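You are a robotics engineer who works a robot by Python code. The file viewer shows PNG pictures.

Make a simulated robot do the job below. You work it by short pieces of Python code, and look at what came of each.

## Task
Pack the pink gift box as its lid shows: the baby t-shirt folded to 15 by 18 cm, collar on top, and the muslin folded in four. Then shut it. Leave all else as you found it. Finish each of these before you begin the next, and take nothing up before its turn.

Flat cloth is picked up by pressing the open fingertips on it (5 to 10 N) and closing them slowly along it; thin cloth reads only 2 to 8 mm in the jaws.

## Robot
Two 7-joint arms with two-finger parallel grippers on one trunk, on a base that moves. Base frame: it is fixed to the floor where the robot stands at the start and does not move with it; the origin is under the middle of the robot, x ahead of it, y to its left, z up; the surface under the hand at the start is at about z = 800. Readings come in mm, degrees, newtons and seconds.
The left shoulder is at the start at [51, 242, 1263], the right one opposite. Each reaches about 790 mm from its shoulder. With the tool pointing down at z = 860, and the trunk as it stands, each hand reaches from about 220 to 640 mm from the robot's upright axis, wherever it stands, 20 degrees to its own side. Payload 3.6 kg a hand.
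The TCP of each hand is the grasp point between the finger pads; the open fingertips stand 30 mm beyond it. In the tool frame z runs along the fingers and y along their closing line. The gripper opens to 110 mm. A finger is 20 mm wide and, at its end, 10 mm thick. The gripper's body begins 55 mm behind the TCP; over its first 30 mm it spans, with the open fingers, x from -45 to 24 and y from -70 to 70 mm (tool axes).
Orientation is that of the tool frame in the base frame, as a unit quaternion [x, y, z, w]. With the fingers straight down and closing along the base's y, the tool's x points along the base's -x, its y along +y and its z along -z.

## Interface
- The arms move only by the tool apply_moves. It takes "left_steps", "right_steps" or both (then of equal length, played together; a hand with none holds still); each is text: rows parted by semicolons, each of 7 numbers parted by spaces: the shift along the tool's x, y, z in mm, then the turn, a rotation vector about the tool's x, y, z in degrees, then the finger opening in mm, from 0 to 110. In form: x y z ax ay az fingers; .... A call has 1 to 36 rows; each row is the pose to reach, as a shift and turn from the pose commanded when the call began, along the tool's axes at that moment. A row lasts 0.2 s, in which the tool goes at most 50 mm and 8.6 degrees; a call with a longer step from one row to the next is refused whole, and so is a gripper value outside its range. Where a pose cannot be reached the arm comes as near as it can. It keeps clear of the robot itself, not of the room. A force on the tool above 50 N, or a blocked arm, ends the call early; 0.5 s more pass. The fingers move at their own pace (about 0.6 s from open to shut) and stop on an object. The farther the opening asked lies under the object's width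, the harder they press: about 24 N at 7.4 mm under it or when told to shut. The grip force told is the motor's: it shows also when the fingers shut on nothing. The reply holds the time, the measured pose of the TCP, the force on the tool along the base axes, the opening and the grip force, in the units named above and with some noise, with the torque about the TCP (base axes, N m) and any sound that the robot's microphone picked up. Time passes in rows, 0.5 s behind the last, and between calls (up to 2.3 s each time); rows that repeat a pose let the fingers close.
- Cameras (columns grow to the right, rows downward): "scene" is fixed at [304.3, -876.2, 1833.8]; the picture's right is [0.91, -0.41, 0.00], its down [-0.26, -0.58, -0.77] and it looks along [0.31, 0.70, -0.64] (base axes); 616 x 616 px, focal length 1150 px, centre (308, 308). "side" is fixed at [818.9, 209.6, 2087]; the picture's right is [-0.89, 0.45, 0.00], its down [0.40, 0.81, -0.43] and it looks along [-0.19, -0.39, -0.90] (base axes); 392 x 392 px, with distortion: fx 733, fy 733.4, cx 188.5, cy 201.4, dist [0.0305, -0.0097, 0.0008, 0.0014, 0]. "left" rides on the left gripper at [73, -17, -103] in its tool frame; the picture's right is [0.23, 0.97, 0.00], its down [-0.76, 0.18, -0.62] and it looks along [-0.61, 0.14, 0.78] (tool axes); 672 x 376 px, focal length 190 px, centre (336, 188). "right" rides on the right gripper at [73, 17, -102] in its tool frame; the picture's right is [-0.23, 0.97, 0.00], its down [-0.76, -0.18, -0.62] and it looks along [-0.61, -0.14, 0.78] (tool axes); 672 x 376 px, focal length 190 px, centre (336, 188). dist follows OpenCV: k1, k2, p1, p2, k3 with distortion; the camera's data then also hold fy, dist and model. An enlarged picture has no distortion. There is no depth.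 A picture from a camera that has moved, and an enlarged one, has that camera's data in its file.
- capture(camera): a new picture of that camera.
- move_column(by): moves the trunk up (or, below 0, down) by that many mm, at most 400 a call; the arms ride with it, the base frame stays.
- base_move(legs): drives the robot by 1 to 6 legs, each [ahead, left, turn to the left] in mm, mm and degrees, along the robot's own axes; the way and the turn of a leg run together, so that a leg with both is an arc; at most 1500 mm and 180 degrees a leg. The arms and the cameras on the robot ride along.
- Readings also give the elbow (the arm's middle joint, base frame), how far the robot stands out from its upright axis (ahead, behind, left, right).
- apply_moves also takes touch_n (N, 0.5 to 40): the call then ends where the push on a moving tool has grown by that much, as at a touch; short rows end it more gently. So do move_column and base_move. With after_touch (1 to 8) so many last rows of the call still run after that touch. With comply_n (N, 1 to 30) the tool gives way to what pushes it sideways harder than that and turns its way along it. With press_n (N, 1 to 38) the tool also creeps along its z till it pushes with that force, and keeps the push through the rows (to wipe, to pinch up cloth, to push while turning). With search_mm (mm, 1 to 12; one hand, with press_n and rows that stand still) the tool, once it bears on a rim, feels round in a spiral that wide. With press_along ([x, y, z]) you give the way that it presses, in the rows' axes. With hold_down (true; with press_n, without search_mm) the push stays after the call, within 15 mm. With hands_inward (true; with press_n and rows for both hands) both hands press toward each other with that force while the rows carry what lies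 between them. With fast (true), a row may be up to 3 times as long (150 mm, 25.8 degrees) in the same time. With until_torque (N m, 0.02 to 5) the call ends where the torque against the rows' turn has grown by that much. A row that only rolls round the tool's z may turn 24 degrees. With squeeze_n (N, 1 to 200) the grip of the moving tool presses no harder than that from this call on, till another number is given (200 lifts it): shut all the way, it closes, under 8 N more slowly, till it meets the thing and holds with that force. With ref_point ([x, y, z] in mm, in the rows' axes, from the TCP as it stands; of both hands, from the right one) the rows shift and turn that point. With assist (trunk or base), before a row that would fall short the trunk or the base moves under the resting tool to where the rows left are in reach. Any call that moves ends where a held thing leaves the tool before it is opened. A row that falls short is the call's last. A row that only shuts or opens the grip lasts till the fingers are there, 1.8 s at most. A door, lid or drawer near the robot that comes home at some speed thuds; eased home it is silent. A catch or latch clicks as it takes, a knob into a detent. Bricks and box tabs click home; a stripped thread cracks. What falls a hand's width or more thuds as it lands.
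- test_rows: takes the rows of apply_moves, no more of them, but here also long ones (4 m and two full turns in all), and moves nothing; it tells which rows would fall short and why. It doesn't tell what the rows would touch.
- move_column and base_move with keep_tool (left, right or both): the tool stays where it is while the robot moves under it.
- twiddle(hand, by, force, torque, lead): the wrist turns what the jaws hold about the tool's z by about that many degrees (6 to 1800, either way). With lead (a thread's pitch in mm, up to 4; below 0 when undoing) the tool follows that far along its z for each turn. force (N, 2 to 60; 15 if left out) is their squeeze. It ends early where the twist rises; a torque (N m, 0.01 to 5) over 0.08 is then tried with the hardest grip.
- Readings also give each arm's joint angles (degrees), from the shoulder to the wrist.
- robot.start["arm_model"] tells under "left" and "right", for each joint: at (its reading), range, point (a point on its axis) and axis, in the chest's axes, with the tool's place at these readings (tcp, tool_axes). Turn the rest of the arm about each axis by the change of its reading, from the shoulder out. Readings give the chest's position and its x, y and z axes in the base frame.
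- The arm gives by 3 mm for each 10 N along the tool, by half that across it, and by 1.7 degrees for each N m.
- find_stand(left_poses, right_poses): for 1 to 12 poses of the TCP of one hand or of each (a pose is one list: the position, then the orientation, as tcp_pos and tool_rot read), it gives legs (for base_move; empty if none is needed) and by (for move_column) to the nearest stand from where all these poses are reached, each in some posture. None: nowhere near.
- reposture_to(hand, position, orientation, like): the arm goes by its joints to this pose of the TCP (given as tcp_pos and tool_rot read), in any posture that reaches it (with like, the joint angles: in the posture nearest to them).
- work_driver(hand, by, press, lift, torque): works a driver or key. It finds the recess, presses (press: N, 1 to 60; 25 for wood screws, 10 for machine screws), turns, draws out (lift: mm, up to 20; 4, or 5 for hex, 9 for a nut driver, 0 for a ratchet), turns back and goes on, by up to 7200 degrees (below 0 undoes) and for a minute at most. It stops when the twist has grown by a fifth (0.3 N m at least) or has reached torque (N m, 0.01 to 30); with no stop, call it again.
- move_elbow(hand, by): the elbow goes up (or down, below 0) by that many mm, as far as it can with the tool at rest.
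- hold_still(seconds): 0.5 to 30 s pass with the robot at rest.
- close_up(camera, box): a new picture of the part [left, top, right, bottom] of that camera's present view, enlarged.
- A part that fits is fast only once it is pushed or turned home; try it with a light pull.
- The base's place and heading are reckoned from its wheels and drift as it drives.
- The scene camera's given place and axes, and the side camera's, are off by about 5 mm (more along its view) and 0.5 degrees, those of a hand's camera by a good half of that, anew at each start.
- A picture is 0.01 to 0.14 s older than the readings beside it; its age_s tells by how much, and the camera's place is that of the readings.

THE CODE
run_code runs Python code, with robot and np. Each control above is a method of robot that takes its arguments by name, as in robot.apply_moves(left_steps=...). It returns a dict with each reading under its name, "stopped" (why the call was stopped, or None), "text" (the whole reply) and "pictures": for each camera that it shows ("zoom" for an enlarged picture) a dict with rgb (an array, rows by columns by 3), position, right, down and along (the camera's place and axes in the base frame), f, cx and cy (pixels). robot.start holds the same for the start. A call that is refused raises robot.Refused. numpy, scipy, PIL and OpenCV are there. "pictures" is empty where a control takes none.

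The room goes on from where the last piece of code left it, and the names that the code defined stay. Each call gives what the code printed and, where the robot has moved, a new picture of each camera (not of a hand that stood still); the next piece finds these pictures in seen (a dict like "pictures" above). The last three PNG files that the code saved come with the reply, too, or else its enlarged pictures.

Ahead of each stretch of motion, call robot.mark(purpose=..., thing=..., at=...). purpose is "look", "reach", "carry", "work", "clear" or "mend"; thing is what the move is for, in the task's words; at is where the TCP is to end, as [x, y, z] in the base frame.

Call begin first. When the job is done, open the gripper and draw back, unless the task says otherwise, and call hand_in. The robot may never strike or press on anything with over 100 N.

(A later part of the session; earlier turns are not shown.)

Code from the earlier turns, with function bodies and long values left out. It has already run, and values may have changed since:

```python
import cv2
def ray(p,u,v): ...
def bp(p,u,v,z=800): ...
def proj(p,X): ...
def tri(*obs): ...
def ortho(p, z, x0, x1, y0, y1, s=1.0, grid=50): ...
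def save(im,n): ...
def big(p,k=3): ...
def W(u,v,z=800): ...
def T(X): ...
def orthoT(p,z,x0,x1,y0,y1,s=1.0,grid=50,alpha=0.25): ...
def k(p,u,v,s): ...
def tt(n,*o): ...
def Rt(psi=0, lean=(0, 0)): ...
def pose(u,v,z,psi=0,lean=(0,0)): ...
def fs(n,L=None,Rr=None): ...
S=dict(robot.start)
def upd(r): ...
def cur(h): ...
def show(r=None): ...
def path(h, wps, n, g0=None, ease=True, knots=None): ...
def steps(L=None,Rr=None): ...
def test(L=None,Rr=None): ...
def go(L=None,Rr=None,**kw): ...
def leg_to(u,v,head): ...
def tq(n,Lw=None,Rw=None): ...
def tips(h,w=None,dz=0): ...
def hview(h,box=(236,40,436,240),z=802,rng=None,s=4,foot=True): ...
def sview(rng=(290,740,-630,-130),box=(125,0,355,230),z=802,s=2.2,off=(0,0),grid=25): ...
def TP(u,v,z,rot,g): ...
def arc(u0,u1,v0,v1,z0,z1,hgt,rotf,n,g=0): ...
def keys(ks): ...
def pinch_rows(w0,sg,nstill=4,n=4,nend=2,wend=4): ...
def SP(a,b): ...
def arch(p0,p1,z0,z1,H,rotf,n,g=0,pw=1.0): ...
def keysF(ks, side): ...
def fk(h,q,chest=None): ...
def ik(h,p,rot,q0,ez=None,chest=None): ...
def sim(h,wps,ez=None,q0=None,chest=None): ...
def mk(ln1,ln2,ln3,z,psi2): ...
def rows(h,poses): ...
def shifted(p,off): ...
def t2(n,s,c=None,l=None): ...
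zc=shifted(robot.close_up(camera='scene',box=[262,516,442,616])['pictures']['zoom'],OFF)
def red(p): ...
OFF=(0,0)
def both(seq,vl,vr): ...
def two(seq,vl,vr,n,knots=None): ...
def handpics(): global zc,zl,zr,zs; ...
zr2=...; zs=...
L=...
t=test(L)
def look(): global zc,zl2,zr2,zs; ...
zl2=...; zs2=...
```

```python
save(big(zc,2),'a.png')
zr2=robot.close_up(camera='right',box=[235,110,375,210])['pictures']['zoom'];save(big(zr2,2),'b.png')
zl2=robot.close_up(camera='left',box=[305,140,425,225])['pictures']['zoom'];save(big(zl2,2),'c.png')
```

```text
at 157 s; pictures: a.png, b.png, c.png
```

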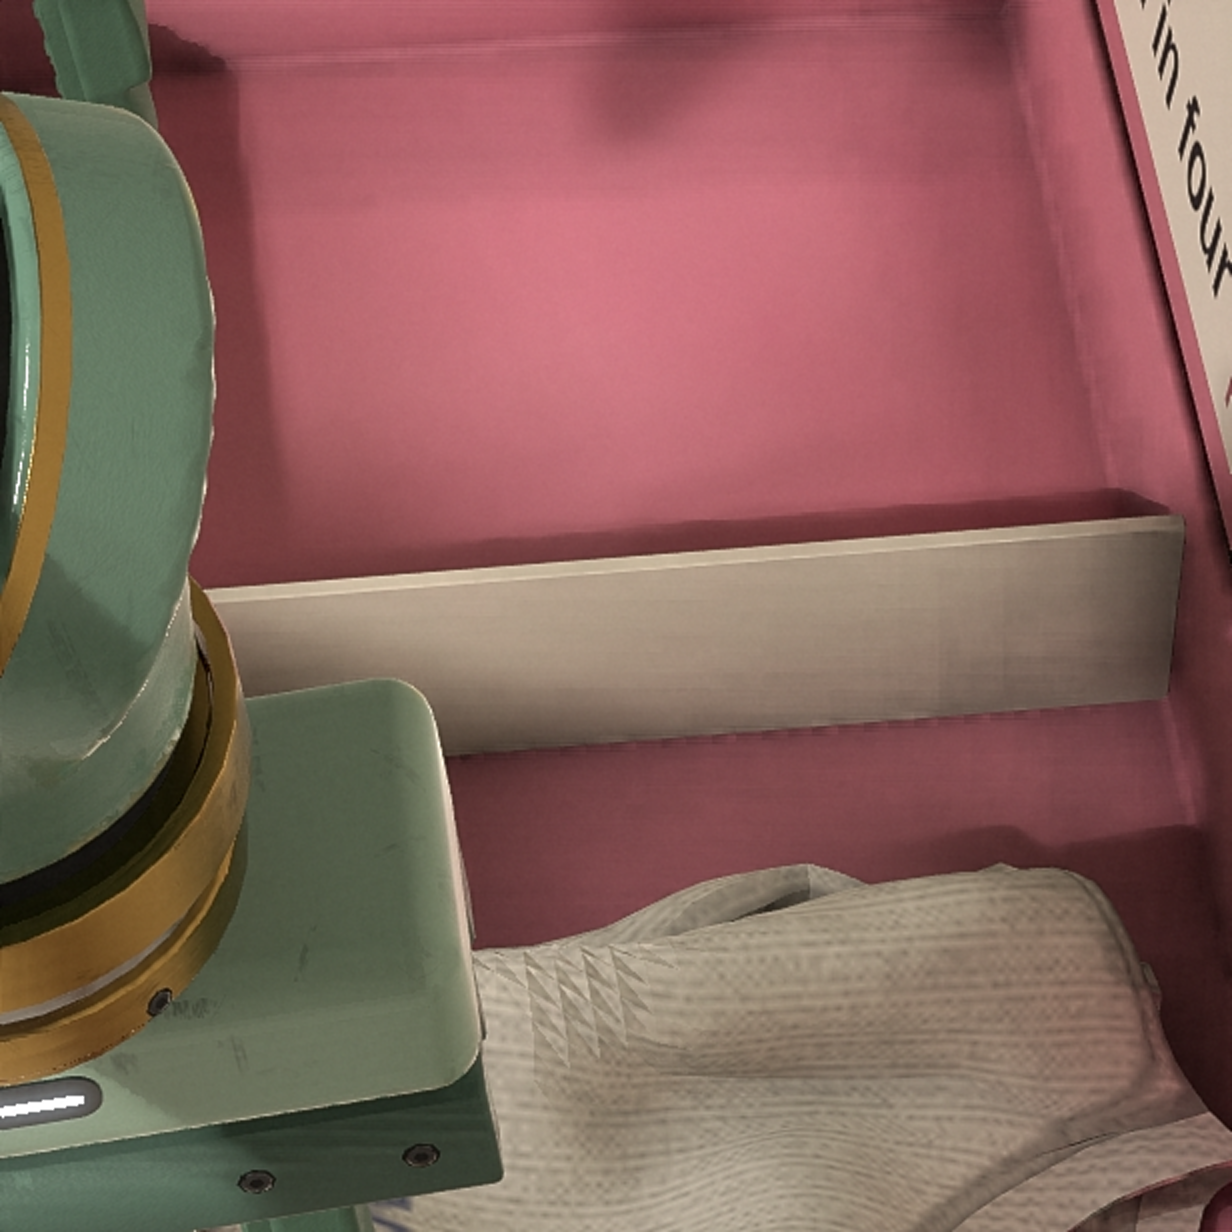

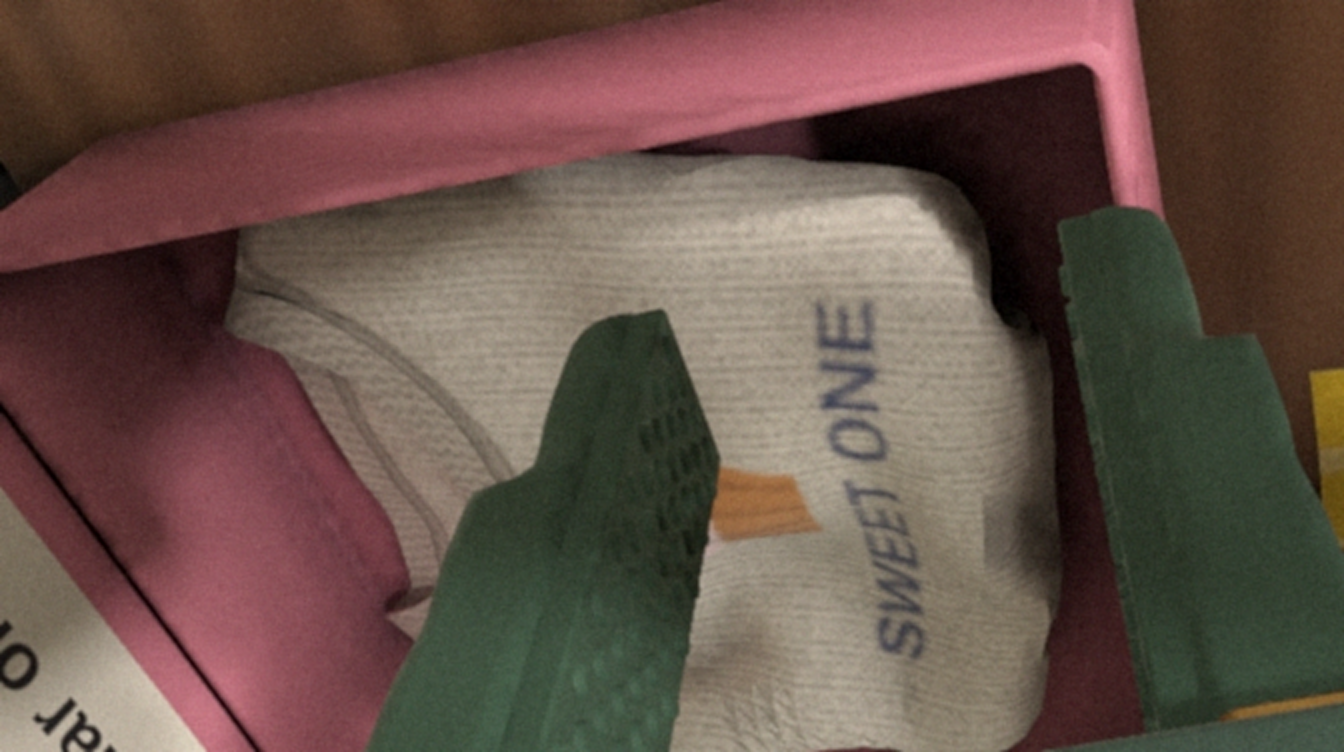

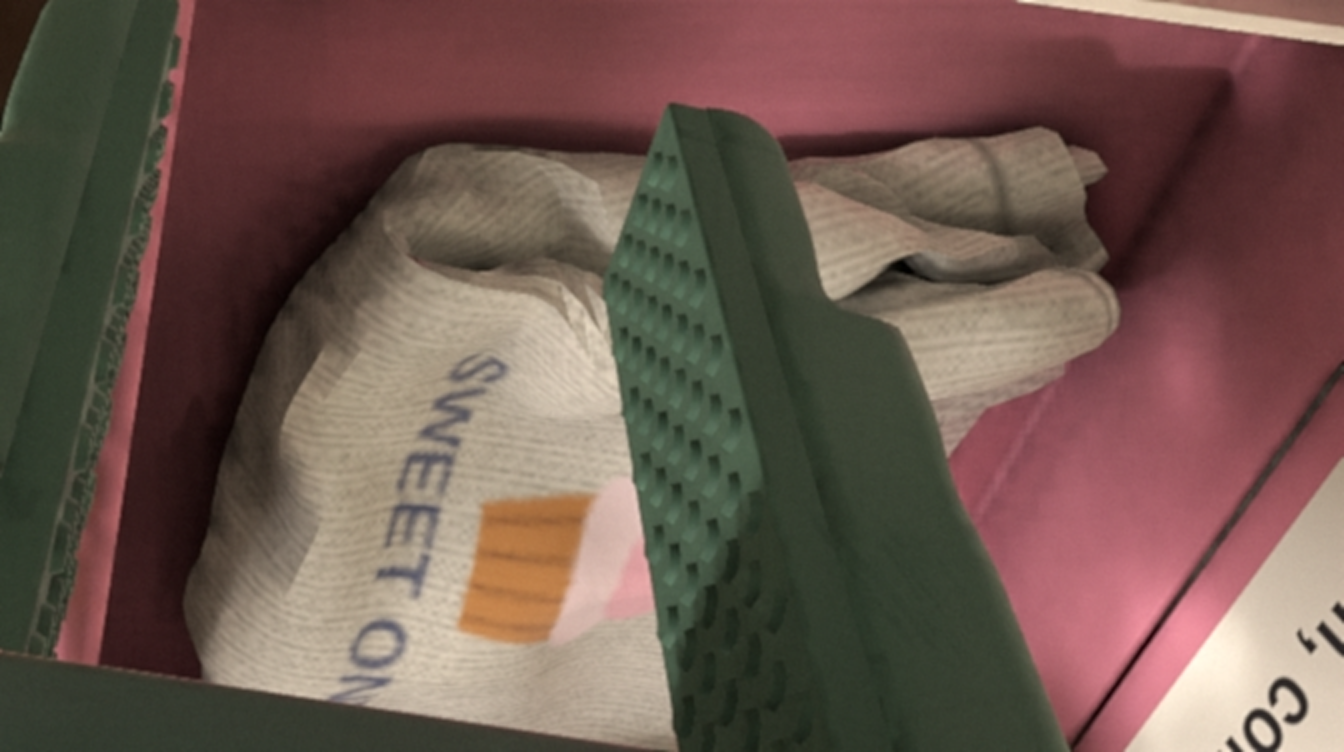

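```python
tt('cone BL l+r',k(zl2,483,502,2),k(zr2,822,528,2))
tt('cone BR l+r',k(zl2,458,628,2),k(zr2,795,477,2))
tt('cone BR s+r',k(zs2,766,366,3),k(zr2,795,477,2))
tt('S l+r',k(zl2,476,374,2),k(zr2,900,637,2))
tt('O l+r',k(zl2,375,645,2),k(zr2,856,440,2))
tt('E s+r',k(zs2,847,208,3),k(zr2,845,322,2))
tt('tipR s+r',k(zs2,54,317,3),k(zr2,225,325,2))
tt('tipL s+r',k(zs2,55,791,3),k(zr2,386,612,2))
tt('shoulderL s+c',k(zs2,235,947,3),k(zc,1065,870,2))
tt('shoulderL s+l',k(zs2,235,947,3),k(zl2,1085,270,2))
tt('flap ridge s+c',k(zs2,460,915,3),k(zc,808,866,2))
tt('hem corner s+l',k(zs2,286,1074,3),k(zl2,1045,128,2))
tt('wrinkle s+c',k(zs2,650,805,3),k(zc,585,948,2))
```

```text
cone BL l+r [655.5 -25.9 822.4] [0.3, 0.3]
cone BR l+r [652.7 -48.  835.6] [0.7, 0.7]
cone BR s+r [650.4 -51.8 840.7] [0.5, 0.5]
S l+r [646.    5.7 822.5] [0.1, 0.1]
O l+r [638.1 -54.5 835. ] [0.2, 0.2]
E s+r [632.9 -80.6 837.9] [0.1, 0.1]
tipR s+r [771.3 -88.2 814.3] [1.6, 1.6]
tipL s+r [779.9  -3.6 806.9] [1.6, 1.6]
shoulderL s+c [756.6  32.7 824.1] [3.8, 3.8]
shoulderL s+l [754.1  39.3 827.8] [4.7, 4.7]
flap ridge s+c [717.   34.1 828.3] [2.4, 2.4]
hem corner s+l [748.4  55.7 805.9] [5.0, 5.0]
wrinkle s+c [681.4  20.2 830.2] [0.8, 0.8]
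at 157 s; pictures: none, as the robot has not moved
```

```python
L=path('left',[TP(700,85,885,Rt(-90,(-11,4)),14),TP(741,74,850,Rt(-90,(-12,8)),8)],7)
L+=keys([(0,741,74,850,-90,-12,8,8),(3,742,73,810,-90,-12,11,8),(5,742,35,810.5,-90,-11,20,8),(3,720,68,813,-90,-10,12,8),(4,652,68,811,-90,-4,8,8),(4,652,42,811,-90,-4,8,8),(2,652,68,820,-90,-4,8,8),(2,645,75,870,-90,-5,5,14),(4,570,120,930,-90,-8,0,30)])
t=test(L)
if 'every row' in t['text']:
    robot.mark(purpose='mend',thing='baby t-shirt',at=[float(x) for x in L[-1][0]])
    r=go(L);look()
    zl2=robot.close_up(camera='left',box=[305,130,455,230])['pictures']['zoom'];save(big(zl2,2),'a.png')
    zs2=robot.close_up(camera='side',box=[110,210,220,320])['pictures']['zoom'];save(big(zs2,3),'c.png')
```

```text
TEST: every row is in reach
left T [566.1 119.9 959.1] tip [570.2 119.8 929.4] z [ 0.14 -0.   -0.99] psi -89.9 F [0.5, -0.1, -0.5] w 29.7 g 0.1 q [101, 31, -91, 101, 116, -104, 13] el [ 414.2  382.  1152.1]
right T [ 595.7 -120.2  954.6] tip [ 599.9 -120.3  924.9] z [ 0.14 -0.   -0.99] psi 90.0 F [0.3, -0.1, 0.2] w 39.9 g 0.1 q [99, 30, -89, 94, 114, -105, 7] el [ 415.7 -365.8 1143.1]
t 164.0 base [45.7, -9.5, -18.6] out [600.0, 290.0, 440.0, 440.0] chest [ 112.2    5.7 1154.1]
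at 164 s; pictures: scene, left, side, b.png, a.png, c.png
```

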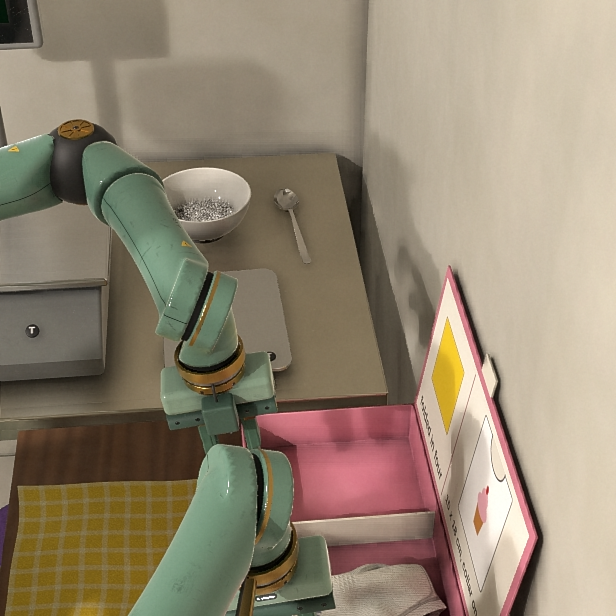

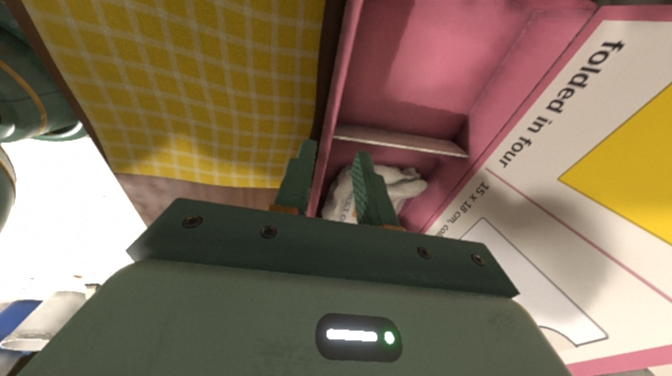

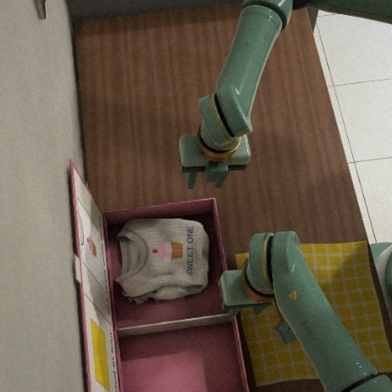

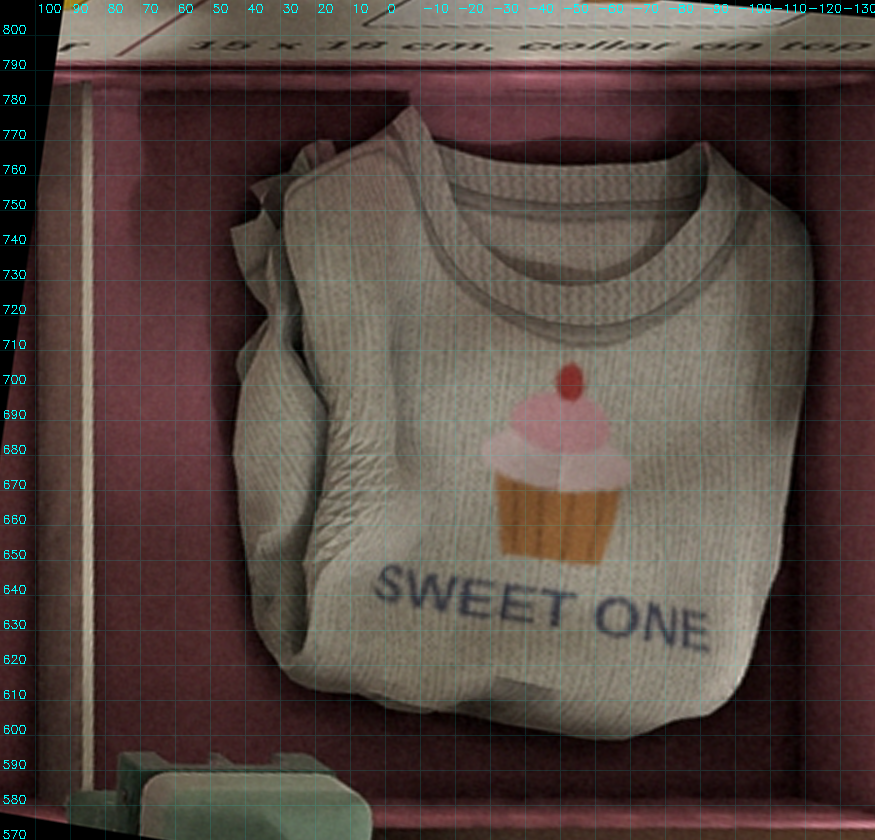

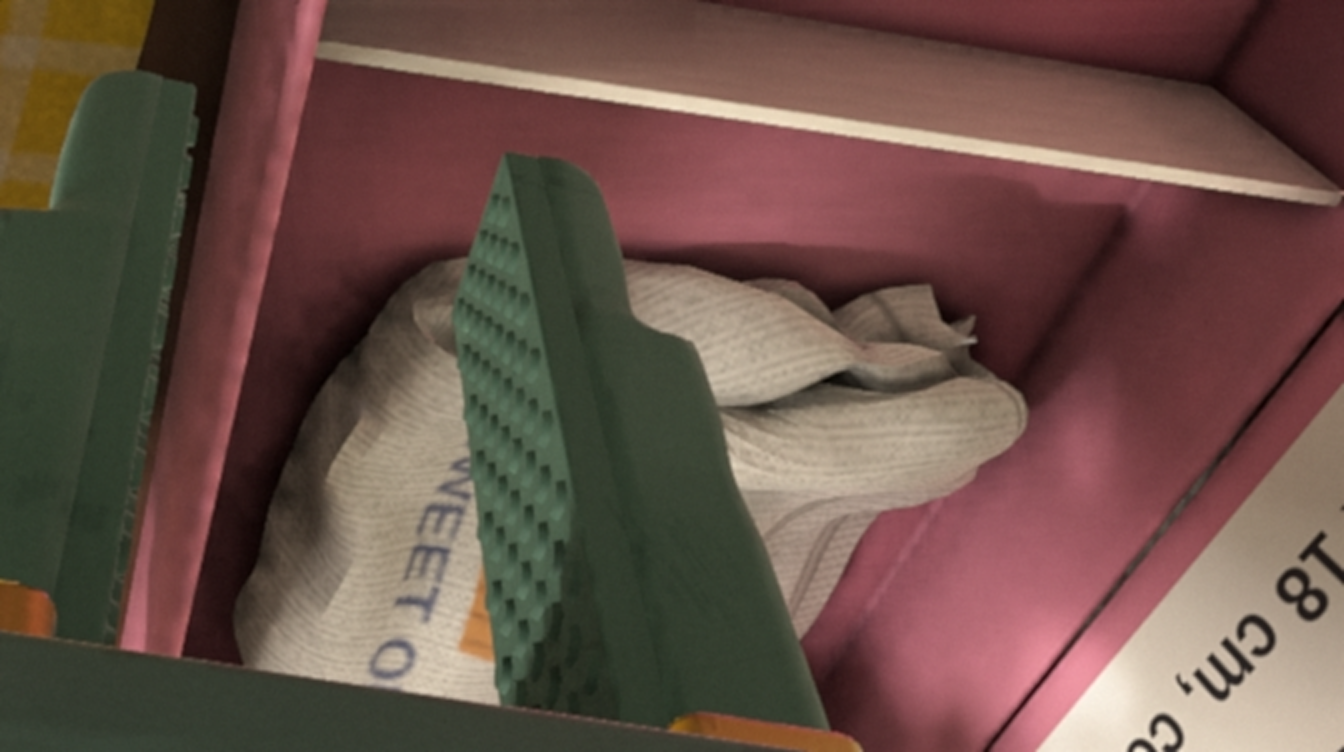

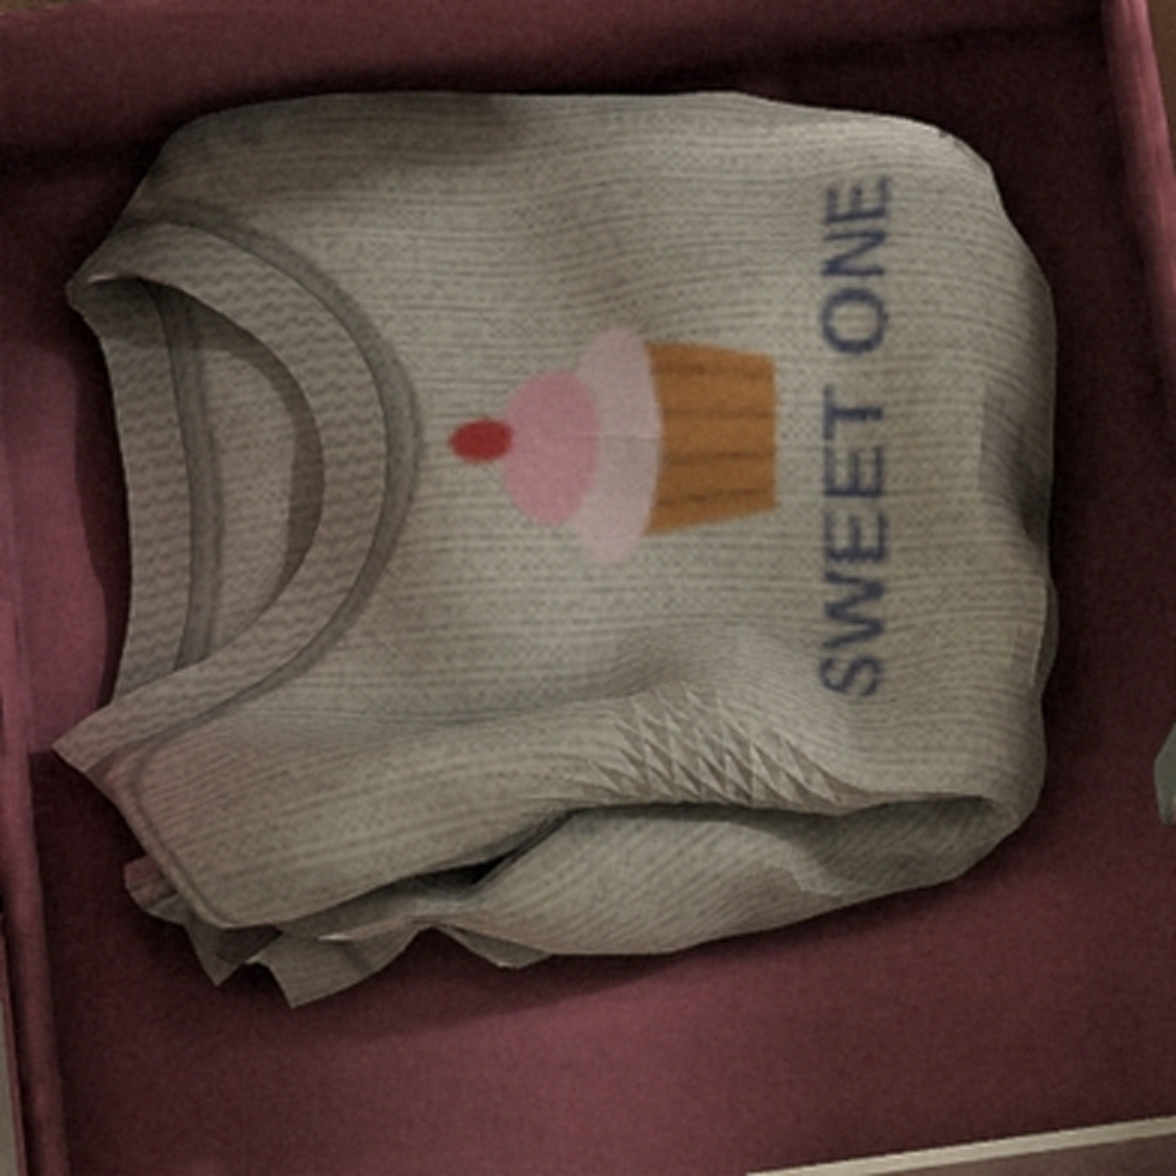

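```python
def shirt_rect(zs):
    im=cv2.GaussianBlur(zs['rgb'],(3,3),0).astype(float)
    m=(im[...,1]>0.72*im[...,0]).astype('u1')
    m=cv2.morphologyEx(m,cv2.MORPH_OPEN,np.ones((3,3),'u1'))
    n,lab,st,ce=cv2.connectedComponentsWithStats(m)
    c=proj(zs,W(690,-40,825))[0].astype(int);m=(lab==lab[c[1],c[0]-25]).astype('u1')
    cs=max(cv2.findContours(m,cv2.RETR_EXTERNAL,cv2.CHAIN_APPROX_NONE)[0],key=len)[:,0]
    for zl_,zr_ in ((812,822),(818,818)):
        P=np.array([T(bp(zs,x,y,818))[:2] for x,y in cs]);zz=np.where(P[:,1]>-40,zl_,zr_)
        P=np.array([T(bp(zs,x,y,z))[:2] for (x,y),z in zip(cs,zz)]).astype('f4')
        r=cv2.minAreaRect(P);print(np.round(r[1]),round(r[2],1),'aabb',P.min(0),P.max(0),'fill %.2f'%(cv2.contourArea(P)/r[1][0]/r[1][1]))
    o=zs['rgb'].copy();cv2.drawContours(o,[cs[:,None]],-1,(0,255,0),1);return o
save(cv2.resize(shirt_rect(zs2),None,fx=2,fy=2),'a.png')
```

```text
[165. 172.] 82.4 aabb [ 598.8 -122.2] [779.6  40.7] fill 0.84
[168. 173.] 83.1 aabb [ 598.4 -124. ] [779.2  42.7] fill 0.84
at 164 s; pictures: a.png
```

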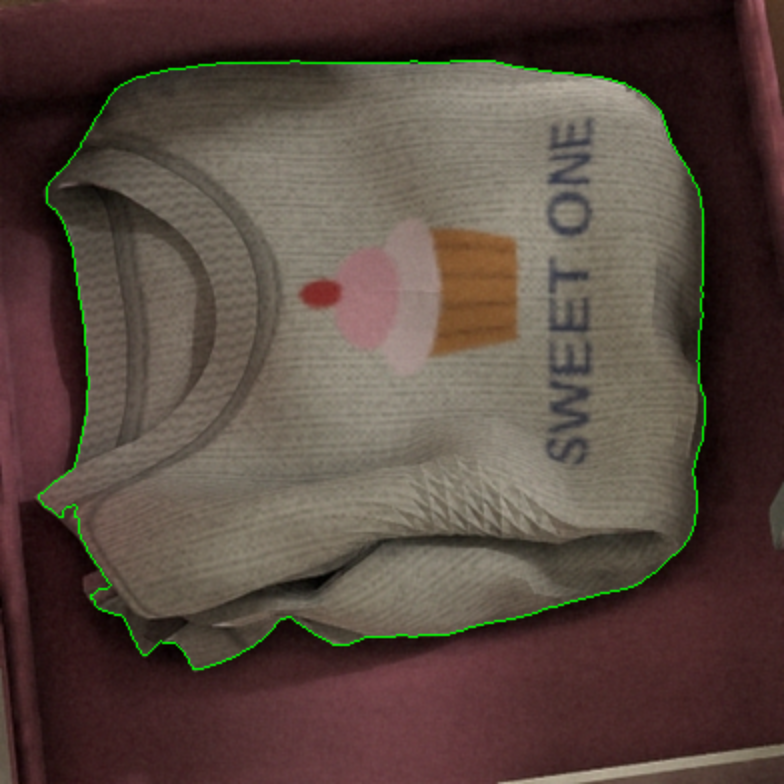

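```python
rot=Rt(90,(-12,-9))
Rr=path('right',[TP(690,-100,885,Rt(90,(-11,-5)),14),TP(724,-90,836,rot,8)],8)
t=test(None,Rr)
tq('drag',None,[Rr[-1],TP(724,-90,806,rot,8),TP(726,-72,806,rot,8)])
if 'every row' in t['text']:
    robot.mark(purpose='mend',thing='baby t-shirt',at=[float(x) for x in TP(724,-90,810,rot,8)[0]])
    r=go(None,Rr)
    r=go(None,keys([(0,724,-90,836,90,-12,-9,8),(8,724,-90,804,90,-12,-9,8)]),touch_n=2)
    p,q=cur('right');tp=T(p+30*q.as_matrix()[:,2])
    Rr=keys([(0,*tp,90,-12,-9,8),(5,tp[0]+3,tp[1]+17,tp[2]+1,90,-12,-9,8),(3,tp[0]-3,tp[1]+14,868,90,-12,-7,8),(6,560,-130,925,90,-5,0,26)])
    r=go(None,Rr);look()
    zs2=robot.close_up(camera='side',box=[110,210,220,320])['pictures']['zoom'];save(big(zs2,3),'c.png');shirt_rect(zs2)
```

```text
TEST: every row is in reach
drag -> every row is in reach
left T [565.7 120.2 959.5] tip [569.8 120.1 929.8] z [ 0.14 -0.   -0.99] psi -90.0 F [0.3, 0.0, -0.4] w 29.7 g 0.0 q [101, 31, -91, 101, 116, -104, 13] el [ 414.2  382.  1152.1]
right T [718.  -94.3 865. ] tip [724.3 -89.7 836. ] z [ 0.21  0.15 -0.97] psi 91.1 F [0.4, -0.4, 0.8] w 7.2 g 0.0 q [86, 12, -80, 50, 99, -84, -28] el [ 432.8 -275.  1077.1]
t 166.6 base [45.6, -9.5, -18.6] out [720.0, 290.0, 440.0, 360.0] chest [ 112.     5.9 1154.2]
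STOPPED: stopped in row 8 (right hand): the force on the tool changed by as much as was asked; the commanded pose now lies on the row's line, as far along as the tool got
left T [565.4 120.3 959.7] tip [569.5 120.2 930. ] z [ 0.14 -0.   -0.99] psi -90.0 F [0.5, -0.1, -0.2] w 29.7 g 0.0 q [101, 31, -91, 101, 116, -104, 13] el [ 414.2  382.  1152.1]
right T [717.  -94.1 839.3] tip [723.2 -89.4 810.3] z [ 0.21  0.15 -0.97] psi 91.1 F [0.6, -0.3, 1.7] w 7.2 g 0.1 q [83, 11, -80, 48, 96, -81, -31] el [ 430.4 -268.3 1064. ]
t 168.9 base [45.7, -9.5, -18.6] out [720.0, 290.0, 440.0, 350.0] chest [ 111.7    5.9 1154.2]
left T [565.7 120.3 959.6] tip [569.8 120.2 929.9] z [ 0.14 -0.   -0.99] psi -90.0 F [0.3, 0.1, -0.4] w 29.7 g 0.1 q [101, 31, -91, 101, 116, -104, 13] el [ 414.2  382.  1152.1]
right T [ 558.2 -130.9  954. ] tip [ 560.8 -130.7  924.1] z [ 0.09  0.01 -1.  ] psi 90.0 F [0.6, -0.2, 0.0] w 26.1 g 0.0 q [98, 34, -88, 102, 118, -108, 12] el [ 404.9 -387.6 1139.9]
t 172.2 base [45.6, -9.5, -18.6] out [570.0, 290.0, 440.0, 460.0] chest [ 111.9    5.9 1154.4]
[212. 209.] 82.0 aabb [ 568.5 -148.3] [793.9  80.7] fill 0.96
[216. 210.] 82.0 aabb [ 568.  -150.2] [793.5  82.5] fill 0.95
at 172 s; pictures: scene, right, side, b.png, c.png
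```

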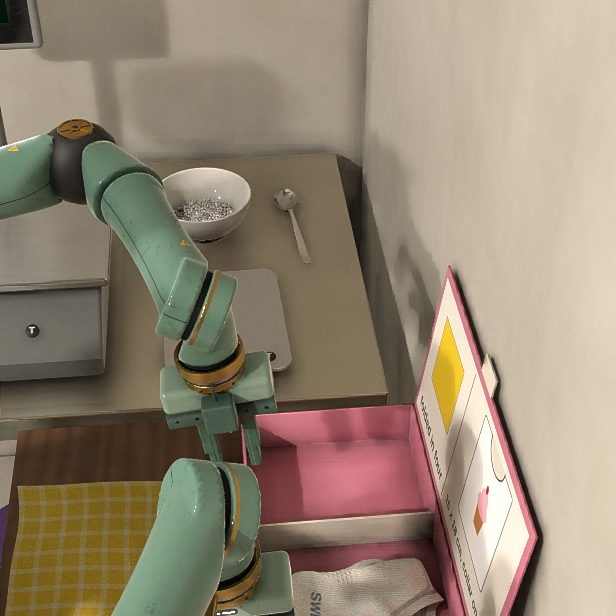

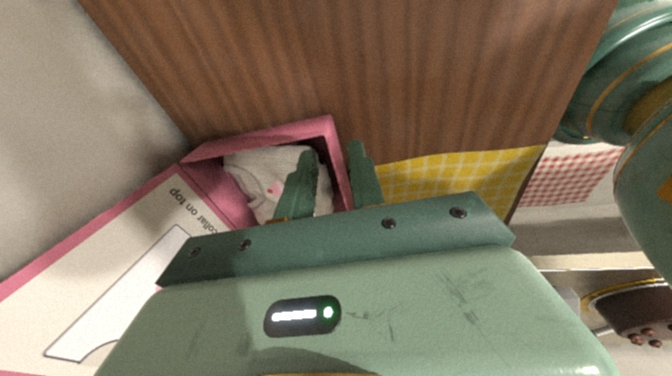

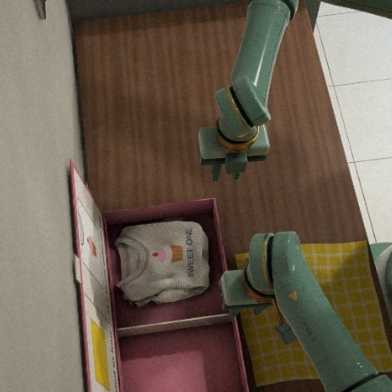

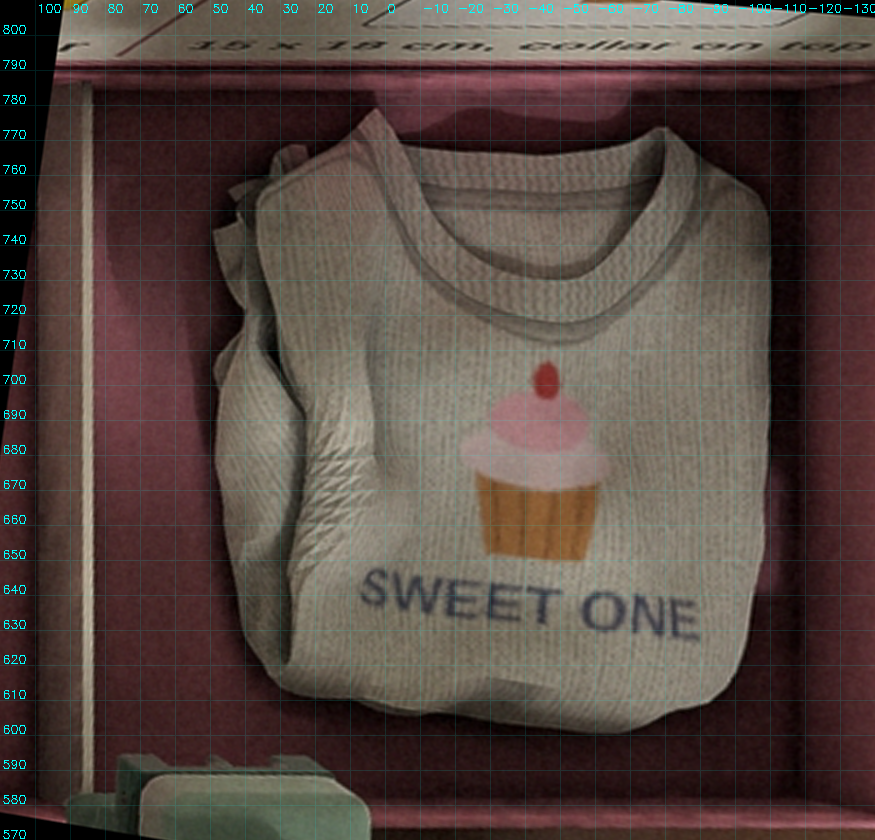

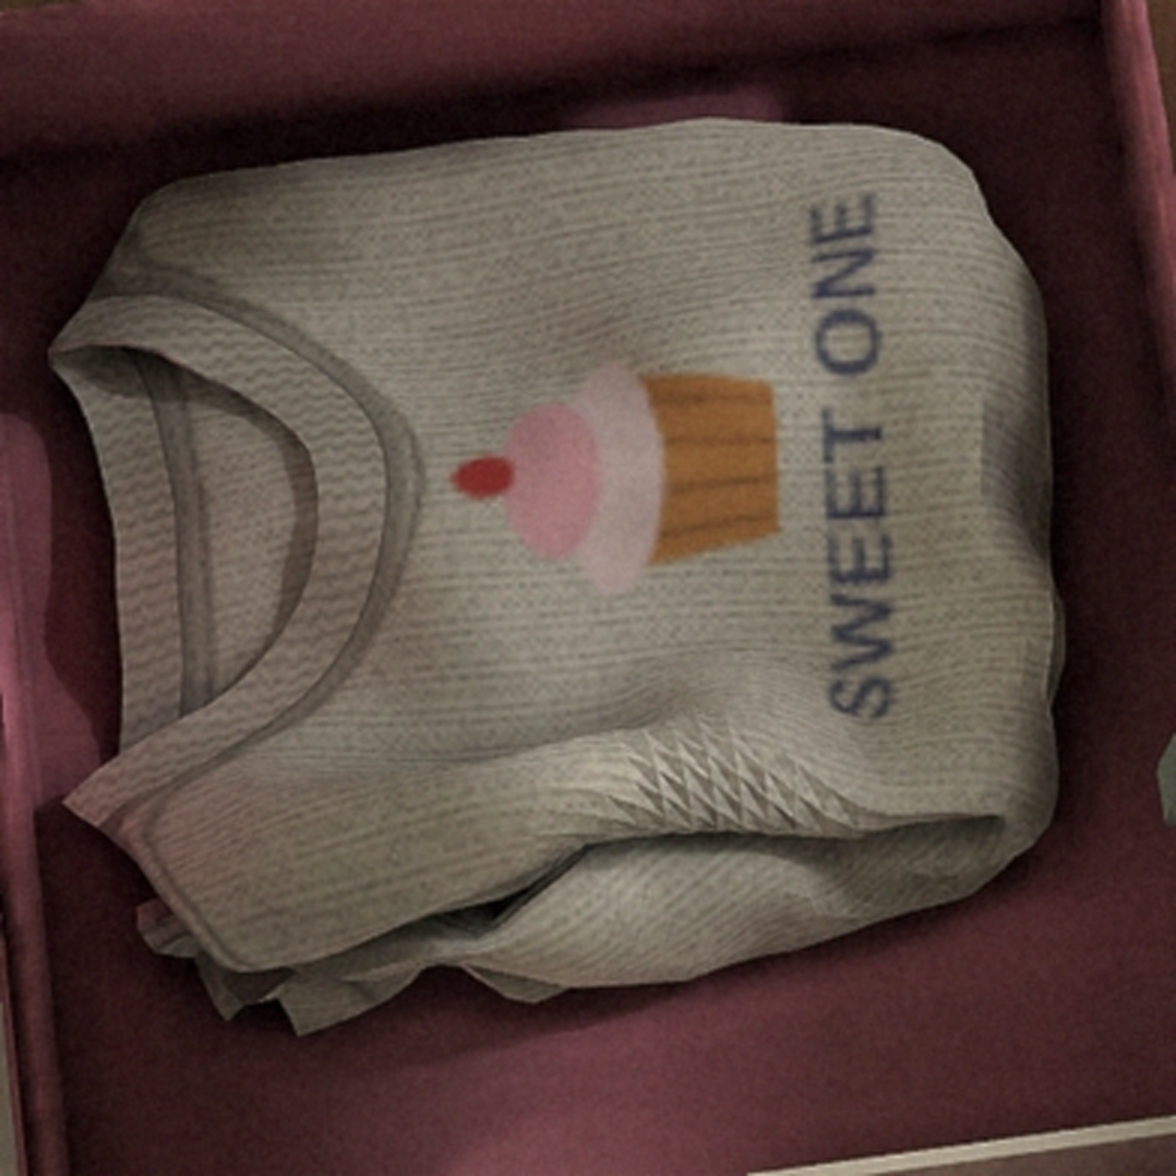

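```python
import inspect
def outline(zs,seed,test,zs_=(812,822),vmid=-40):
    im=cv2.GaussianBlur(zs['rgb'],(3,3),0).astype(float)
    m=cv2.morphologyEx(test(im).astype('u1'),cv2.MORPH_OPEN,np.ones((3,3),'u1'))
    n,lab,st,ce=cv2.connectedComponentsWithStats(m)
    c=proj(zs,W(*seed))[0].astype(int);assert lab[c[1],c[0]]>0
    m=(lab==lab[c[1],c[0]]).astype('u1')
    cs=max(cv2.findContours(m,cv2.RETR_EXTERNAL,cv2.CHAIN_APPROX_NONE)[0],key=len)[:,0]
    P=np.array([T(bp(zs,x,y,np.mean(zs_)))[:2] for x,y in cs]);zz=np.where(P[:,1]>vmid,zs_[0],zs_[1])
    P=np.array([T(bp(zs,x,y,z))[:2] for (x,y),z in zip(cs,zz)]).astype('f4')
    r=cv2.minAreaRect(P);print('rect',np.round(r[1]),round(r[2],1),'aabb',P.min(0),P.max(0),'fill %.2f'%(cv2.contourArea(P)/r[1][0]/r[1][1]))
    return P
P=outline(zs2,(690,-85,825),lambda im:im[...,1]>0.72*im[...,0])
lg=leg_to(48,90,0);print(lg)
robot.mark(purpose='reach',thing='muslin',at=[float(x) for x in W(570,205,960)])
r=upd(robot.base_move(legs=[lg]));show(r);print(T(S['robot x, y, heading']))
```

```text
rect [158. 174.] 87.6 aabb [ 600.6 -110.3] [777.5  46. ] fill 0.86
[1.7, 84.5, 0.1]
left T [566.9 204.1 959.7] tip [571. 204. 930.] z [ 0.14 -0.   -0.99] psi -89.9 F [0.1, 0.0, -0.2] w 29.7 g 0.0 q [101, 31, -91, 101, 116, -104, 13] el [ 414.5  465.8 1152. ]
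right T [559.7 -46.7 954.1] tip [562.2 -46.5 924.2] z [ 0.09  0.01 -1.  ] psi 90.1 F [0.0, -0.4, 0.5] w 26.1 g 0.0 q [98, 34, -88, 102, 118, -108, 12] el [ 407.3 -303.4 1140. ]
t 173.8 base [77.2, 68.7, -18.5] out [570.0, 290.0, 440.0, 460.0] chest [ 113.2   89.  1154.3]
[ 51.4  89.6 -18.5]
at 174 s; pictures: scene, right, left, side
```

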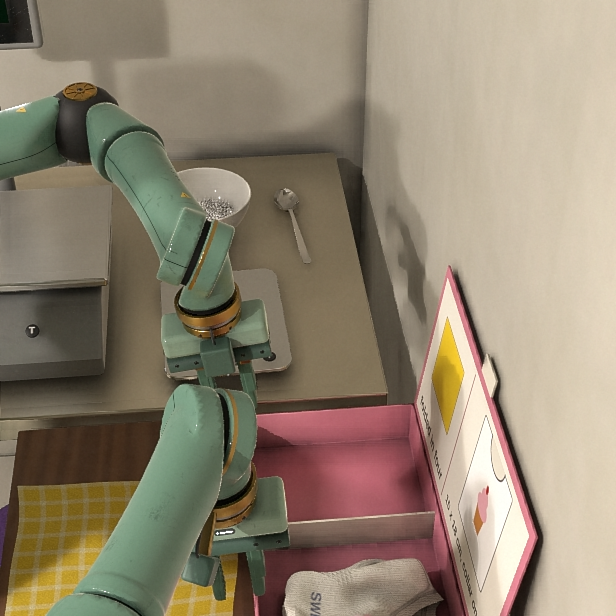

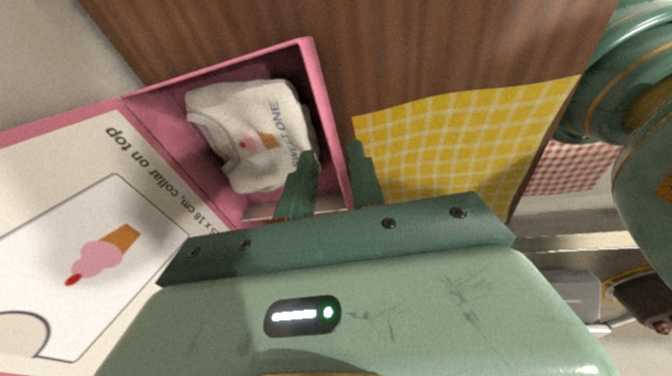

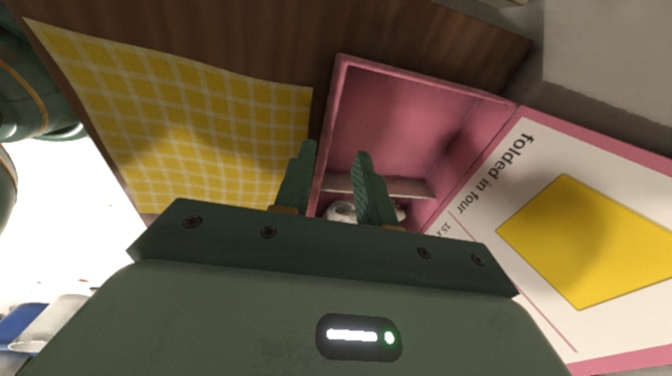

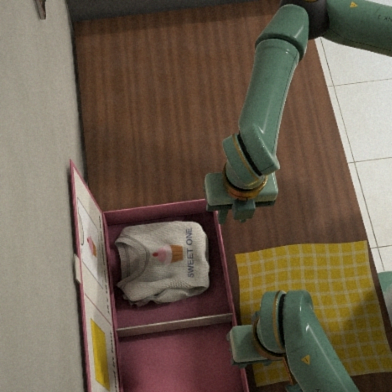

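```python
import inspect
show()
ps=robot.capture(camera='scene')['pictures']['scene']; pd=robot.capture(camera='side')['pictures']['side']
pl=robot.capture(camera='left')['pictures']['left']; pr=robot.capture(camera='right')['pictures']['right']
save(ps['rgb'],'a.png');save(big(pd,2),'b.png');save(np.vstack([pl['rgb'],pr['rgb']]),'c.png')
```

```text
left T [566.9 204.1 959.7] tip [571. 204. 930.] z [ 0.14 -0.   -0.99] psi -89.9 F [0.1, 0.0, -0.2] w 29.7 g 0.0 q [101, 31, -91, 101, 116, -104, 13] el [ 414.5  465.8 1152. ]
right T [559.7 -46.7 954.1] tip [562.2 -46.5 924.2] z [ 0.09  0.01 -1.  ] psi 90.1 F [0.0, -0.4, 0.5] w 26.1 g 0.0 q [98, 34, -88, 102, 118, -108, 12] el [ 407.3 -303.4 1140. ]
t 173.8 base [77.2, 68.7, -18.5] out [570.0, 290.0, 440.0, 460.0] chest [ 113.2   89.  1154.3]
at 174 s; pictures: a.png, b.png, c.png
```

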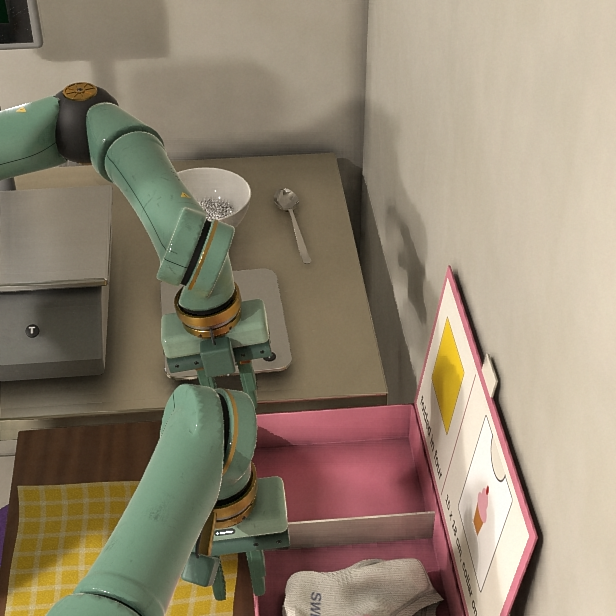

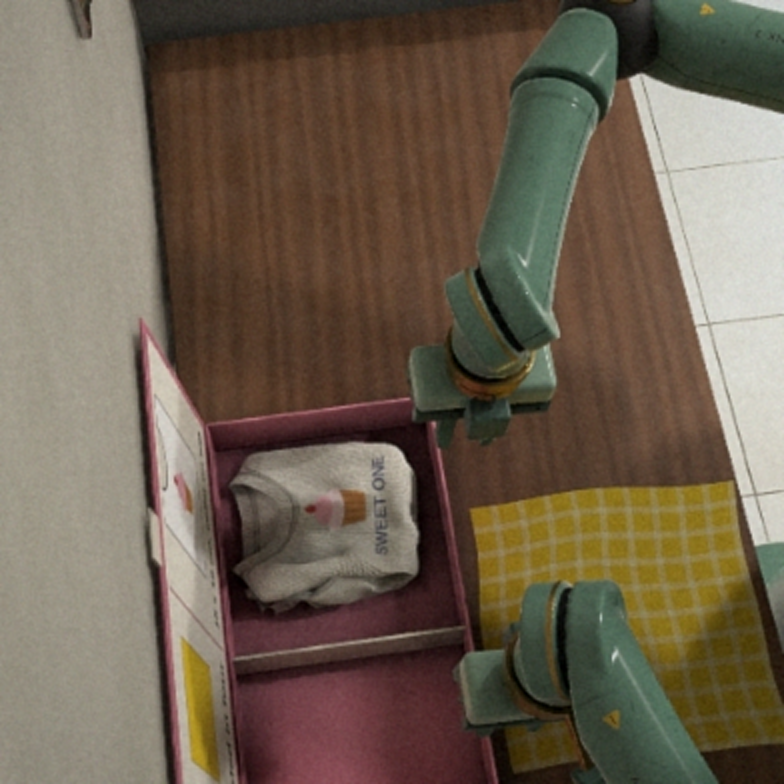

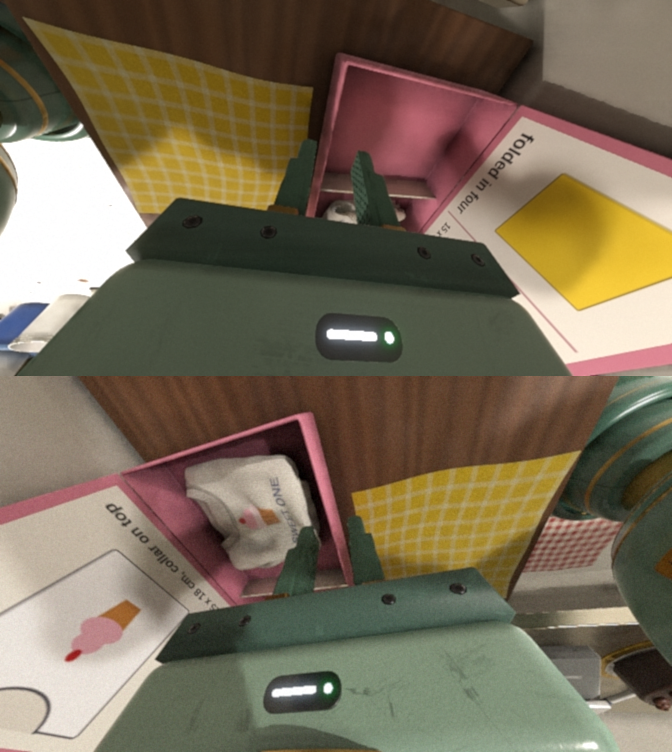

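```python
rng=(280,600,-70,250)
a=orthoT(pl,801,*rng,2.4,10,0.10);b=orthoT(pr,801,*rng,2.4,10,0.10)
zs=robot.close_up(camera='side',box=[220,225,392,392])['pictures']['zoom']
c=orthoT(zs,801,*rng,2.4,10,0.10)
save(a,'a.png');save(b,'b.png');save(c,'c.png')
```

```text
at 174 s; pictures: a.png, b.png, c.png
```

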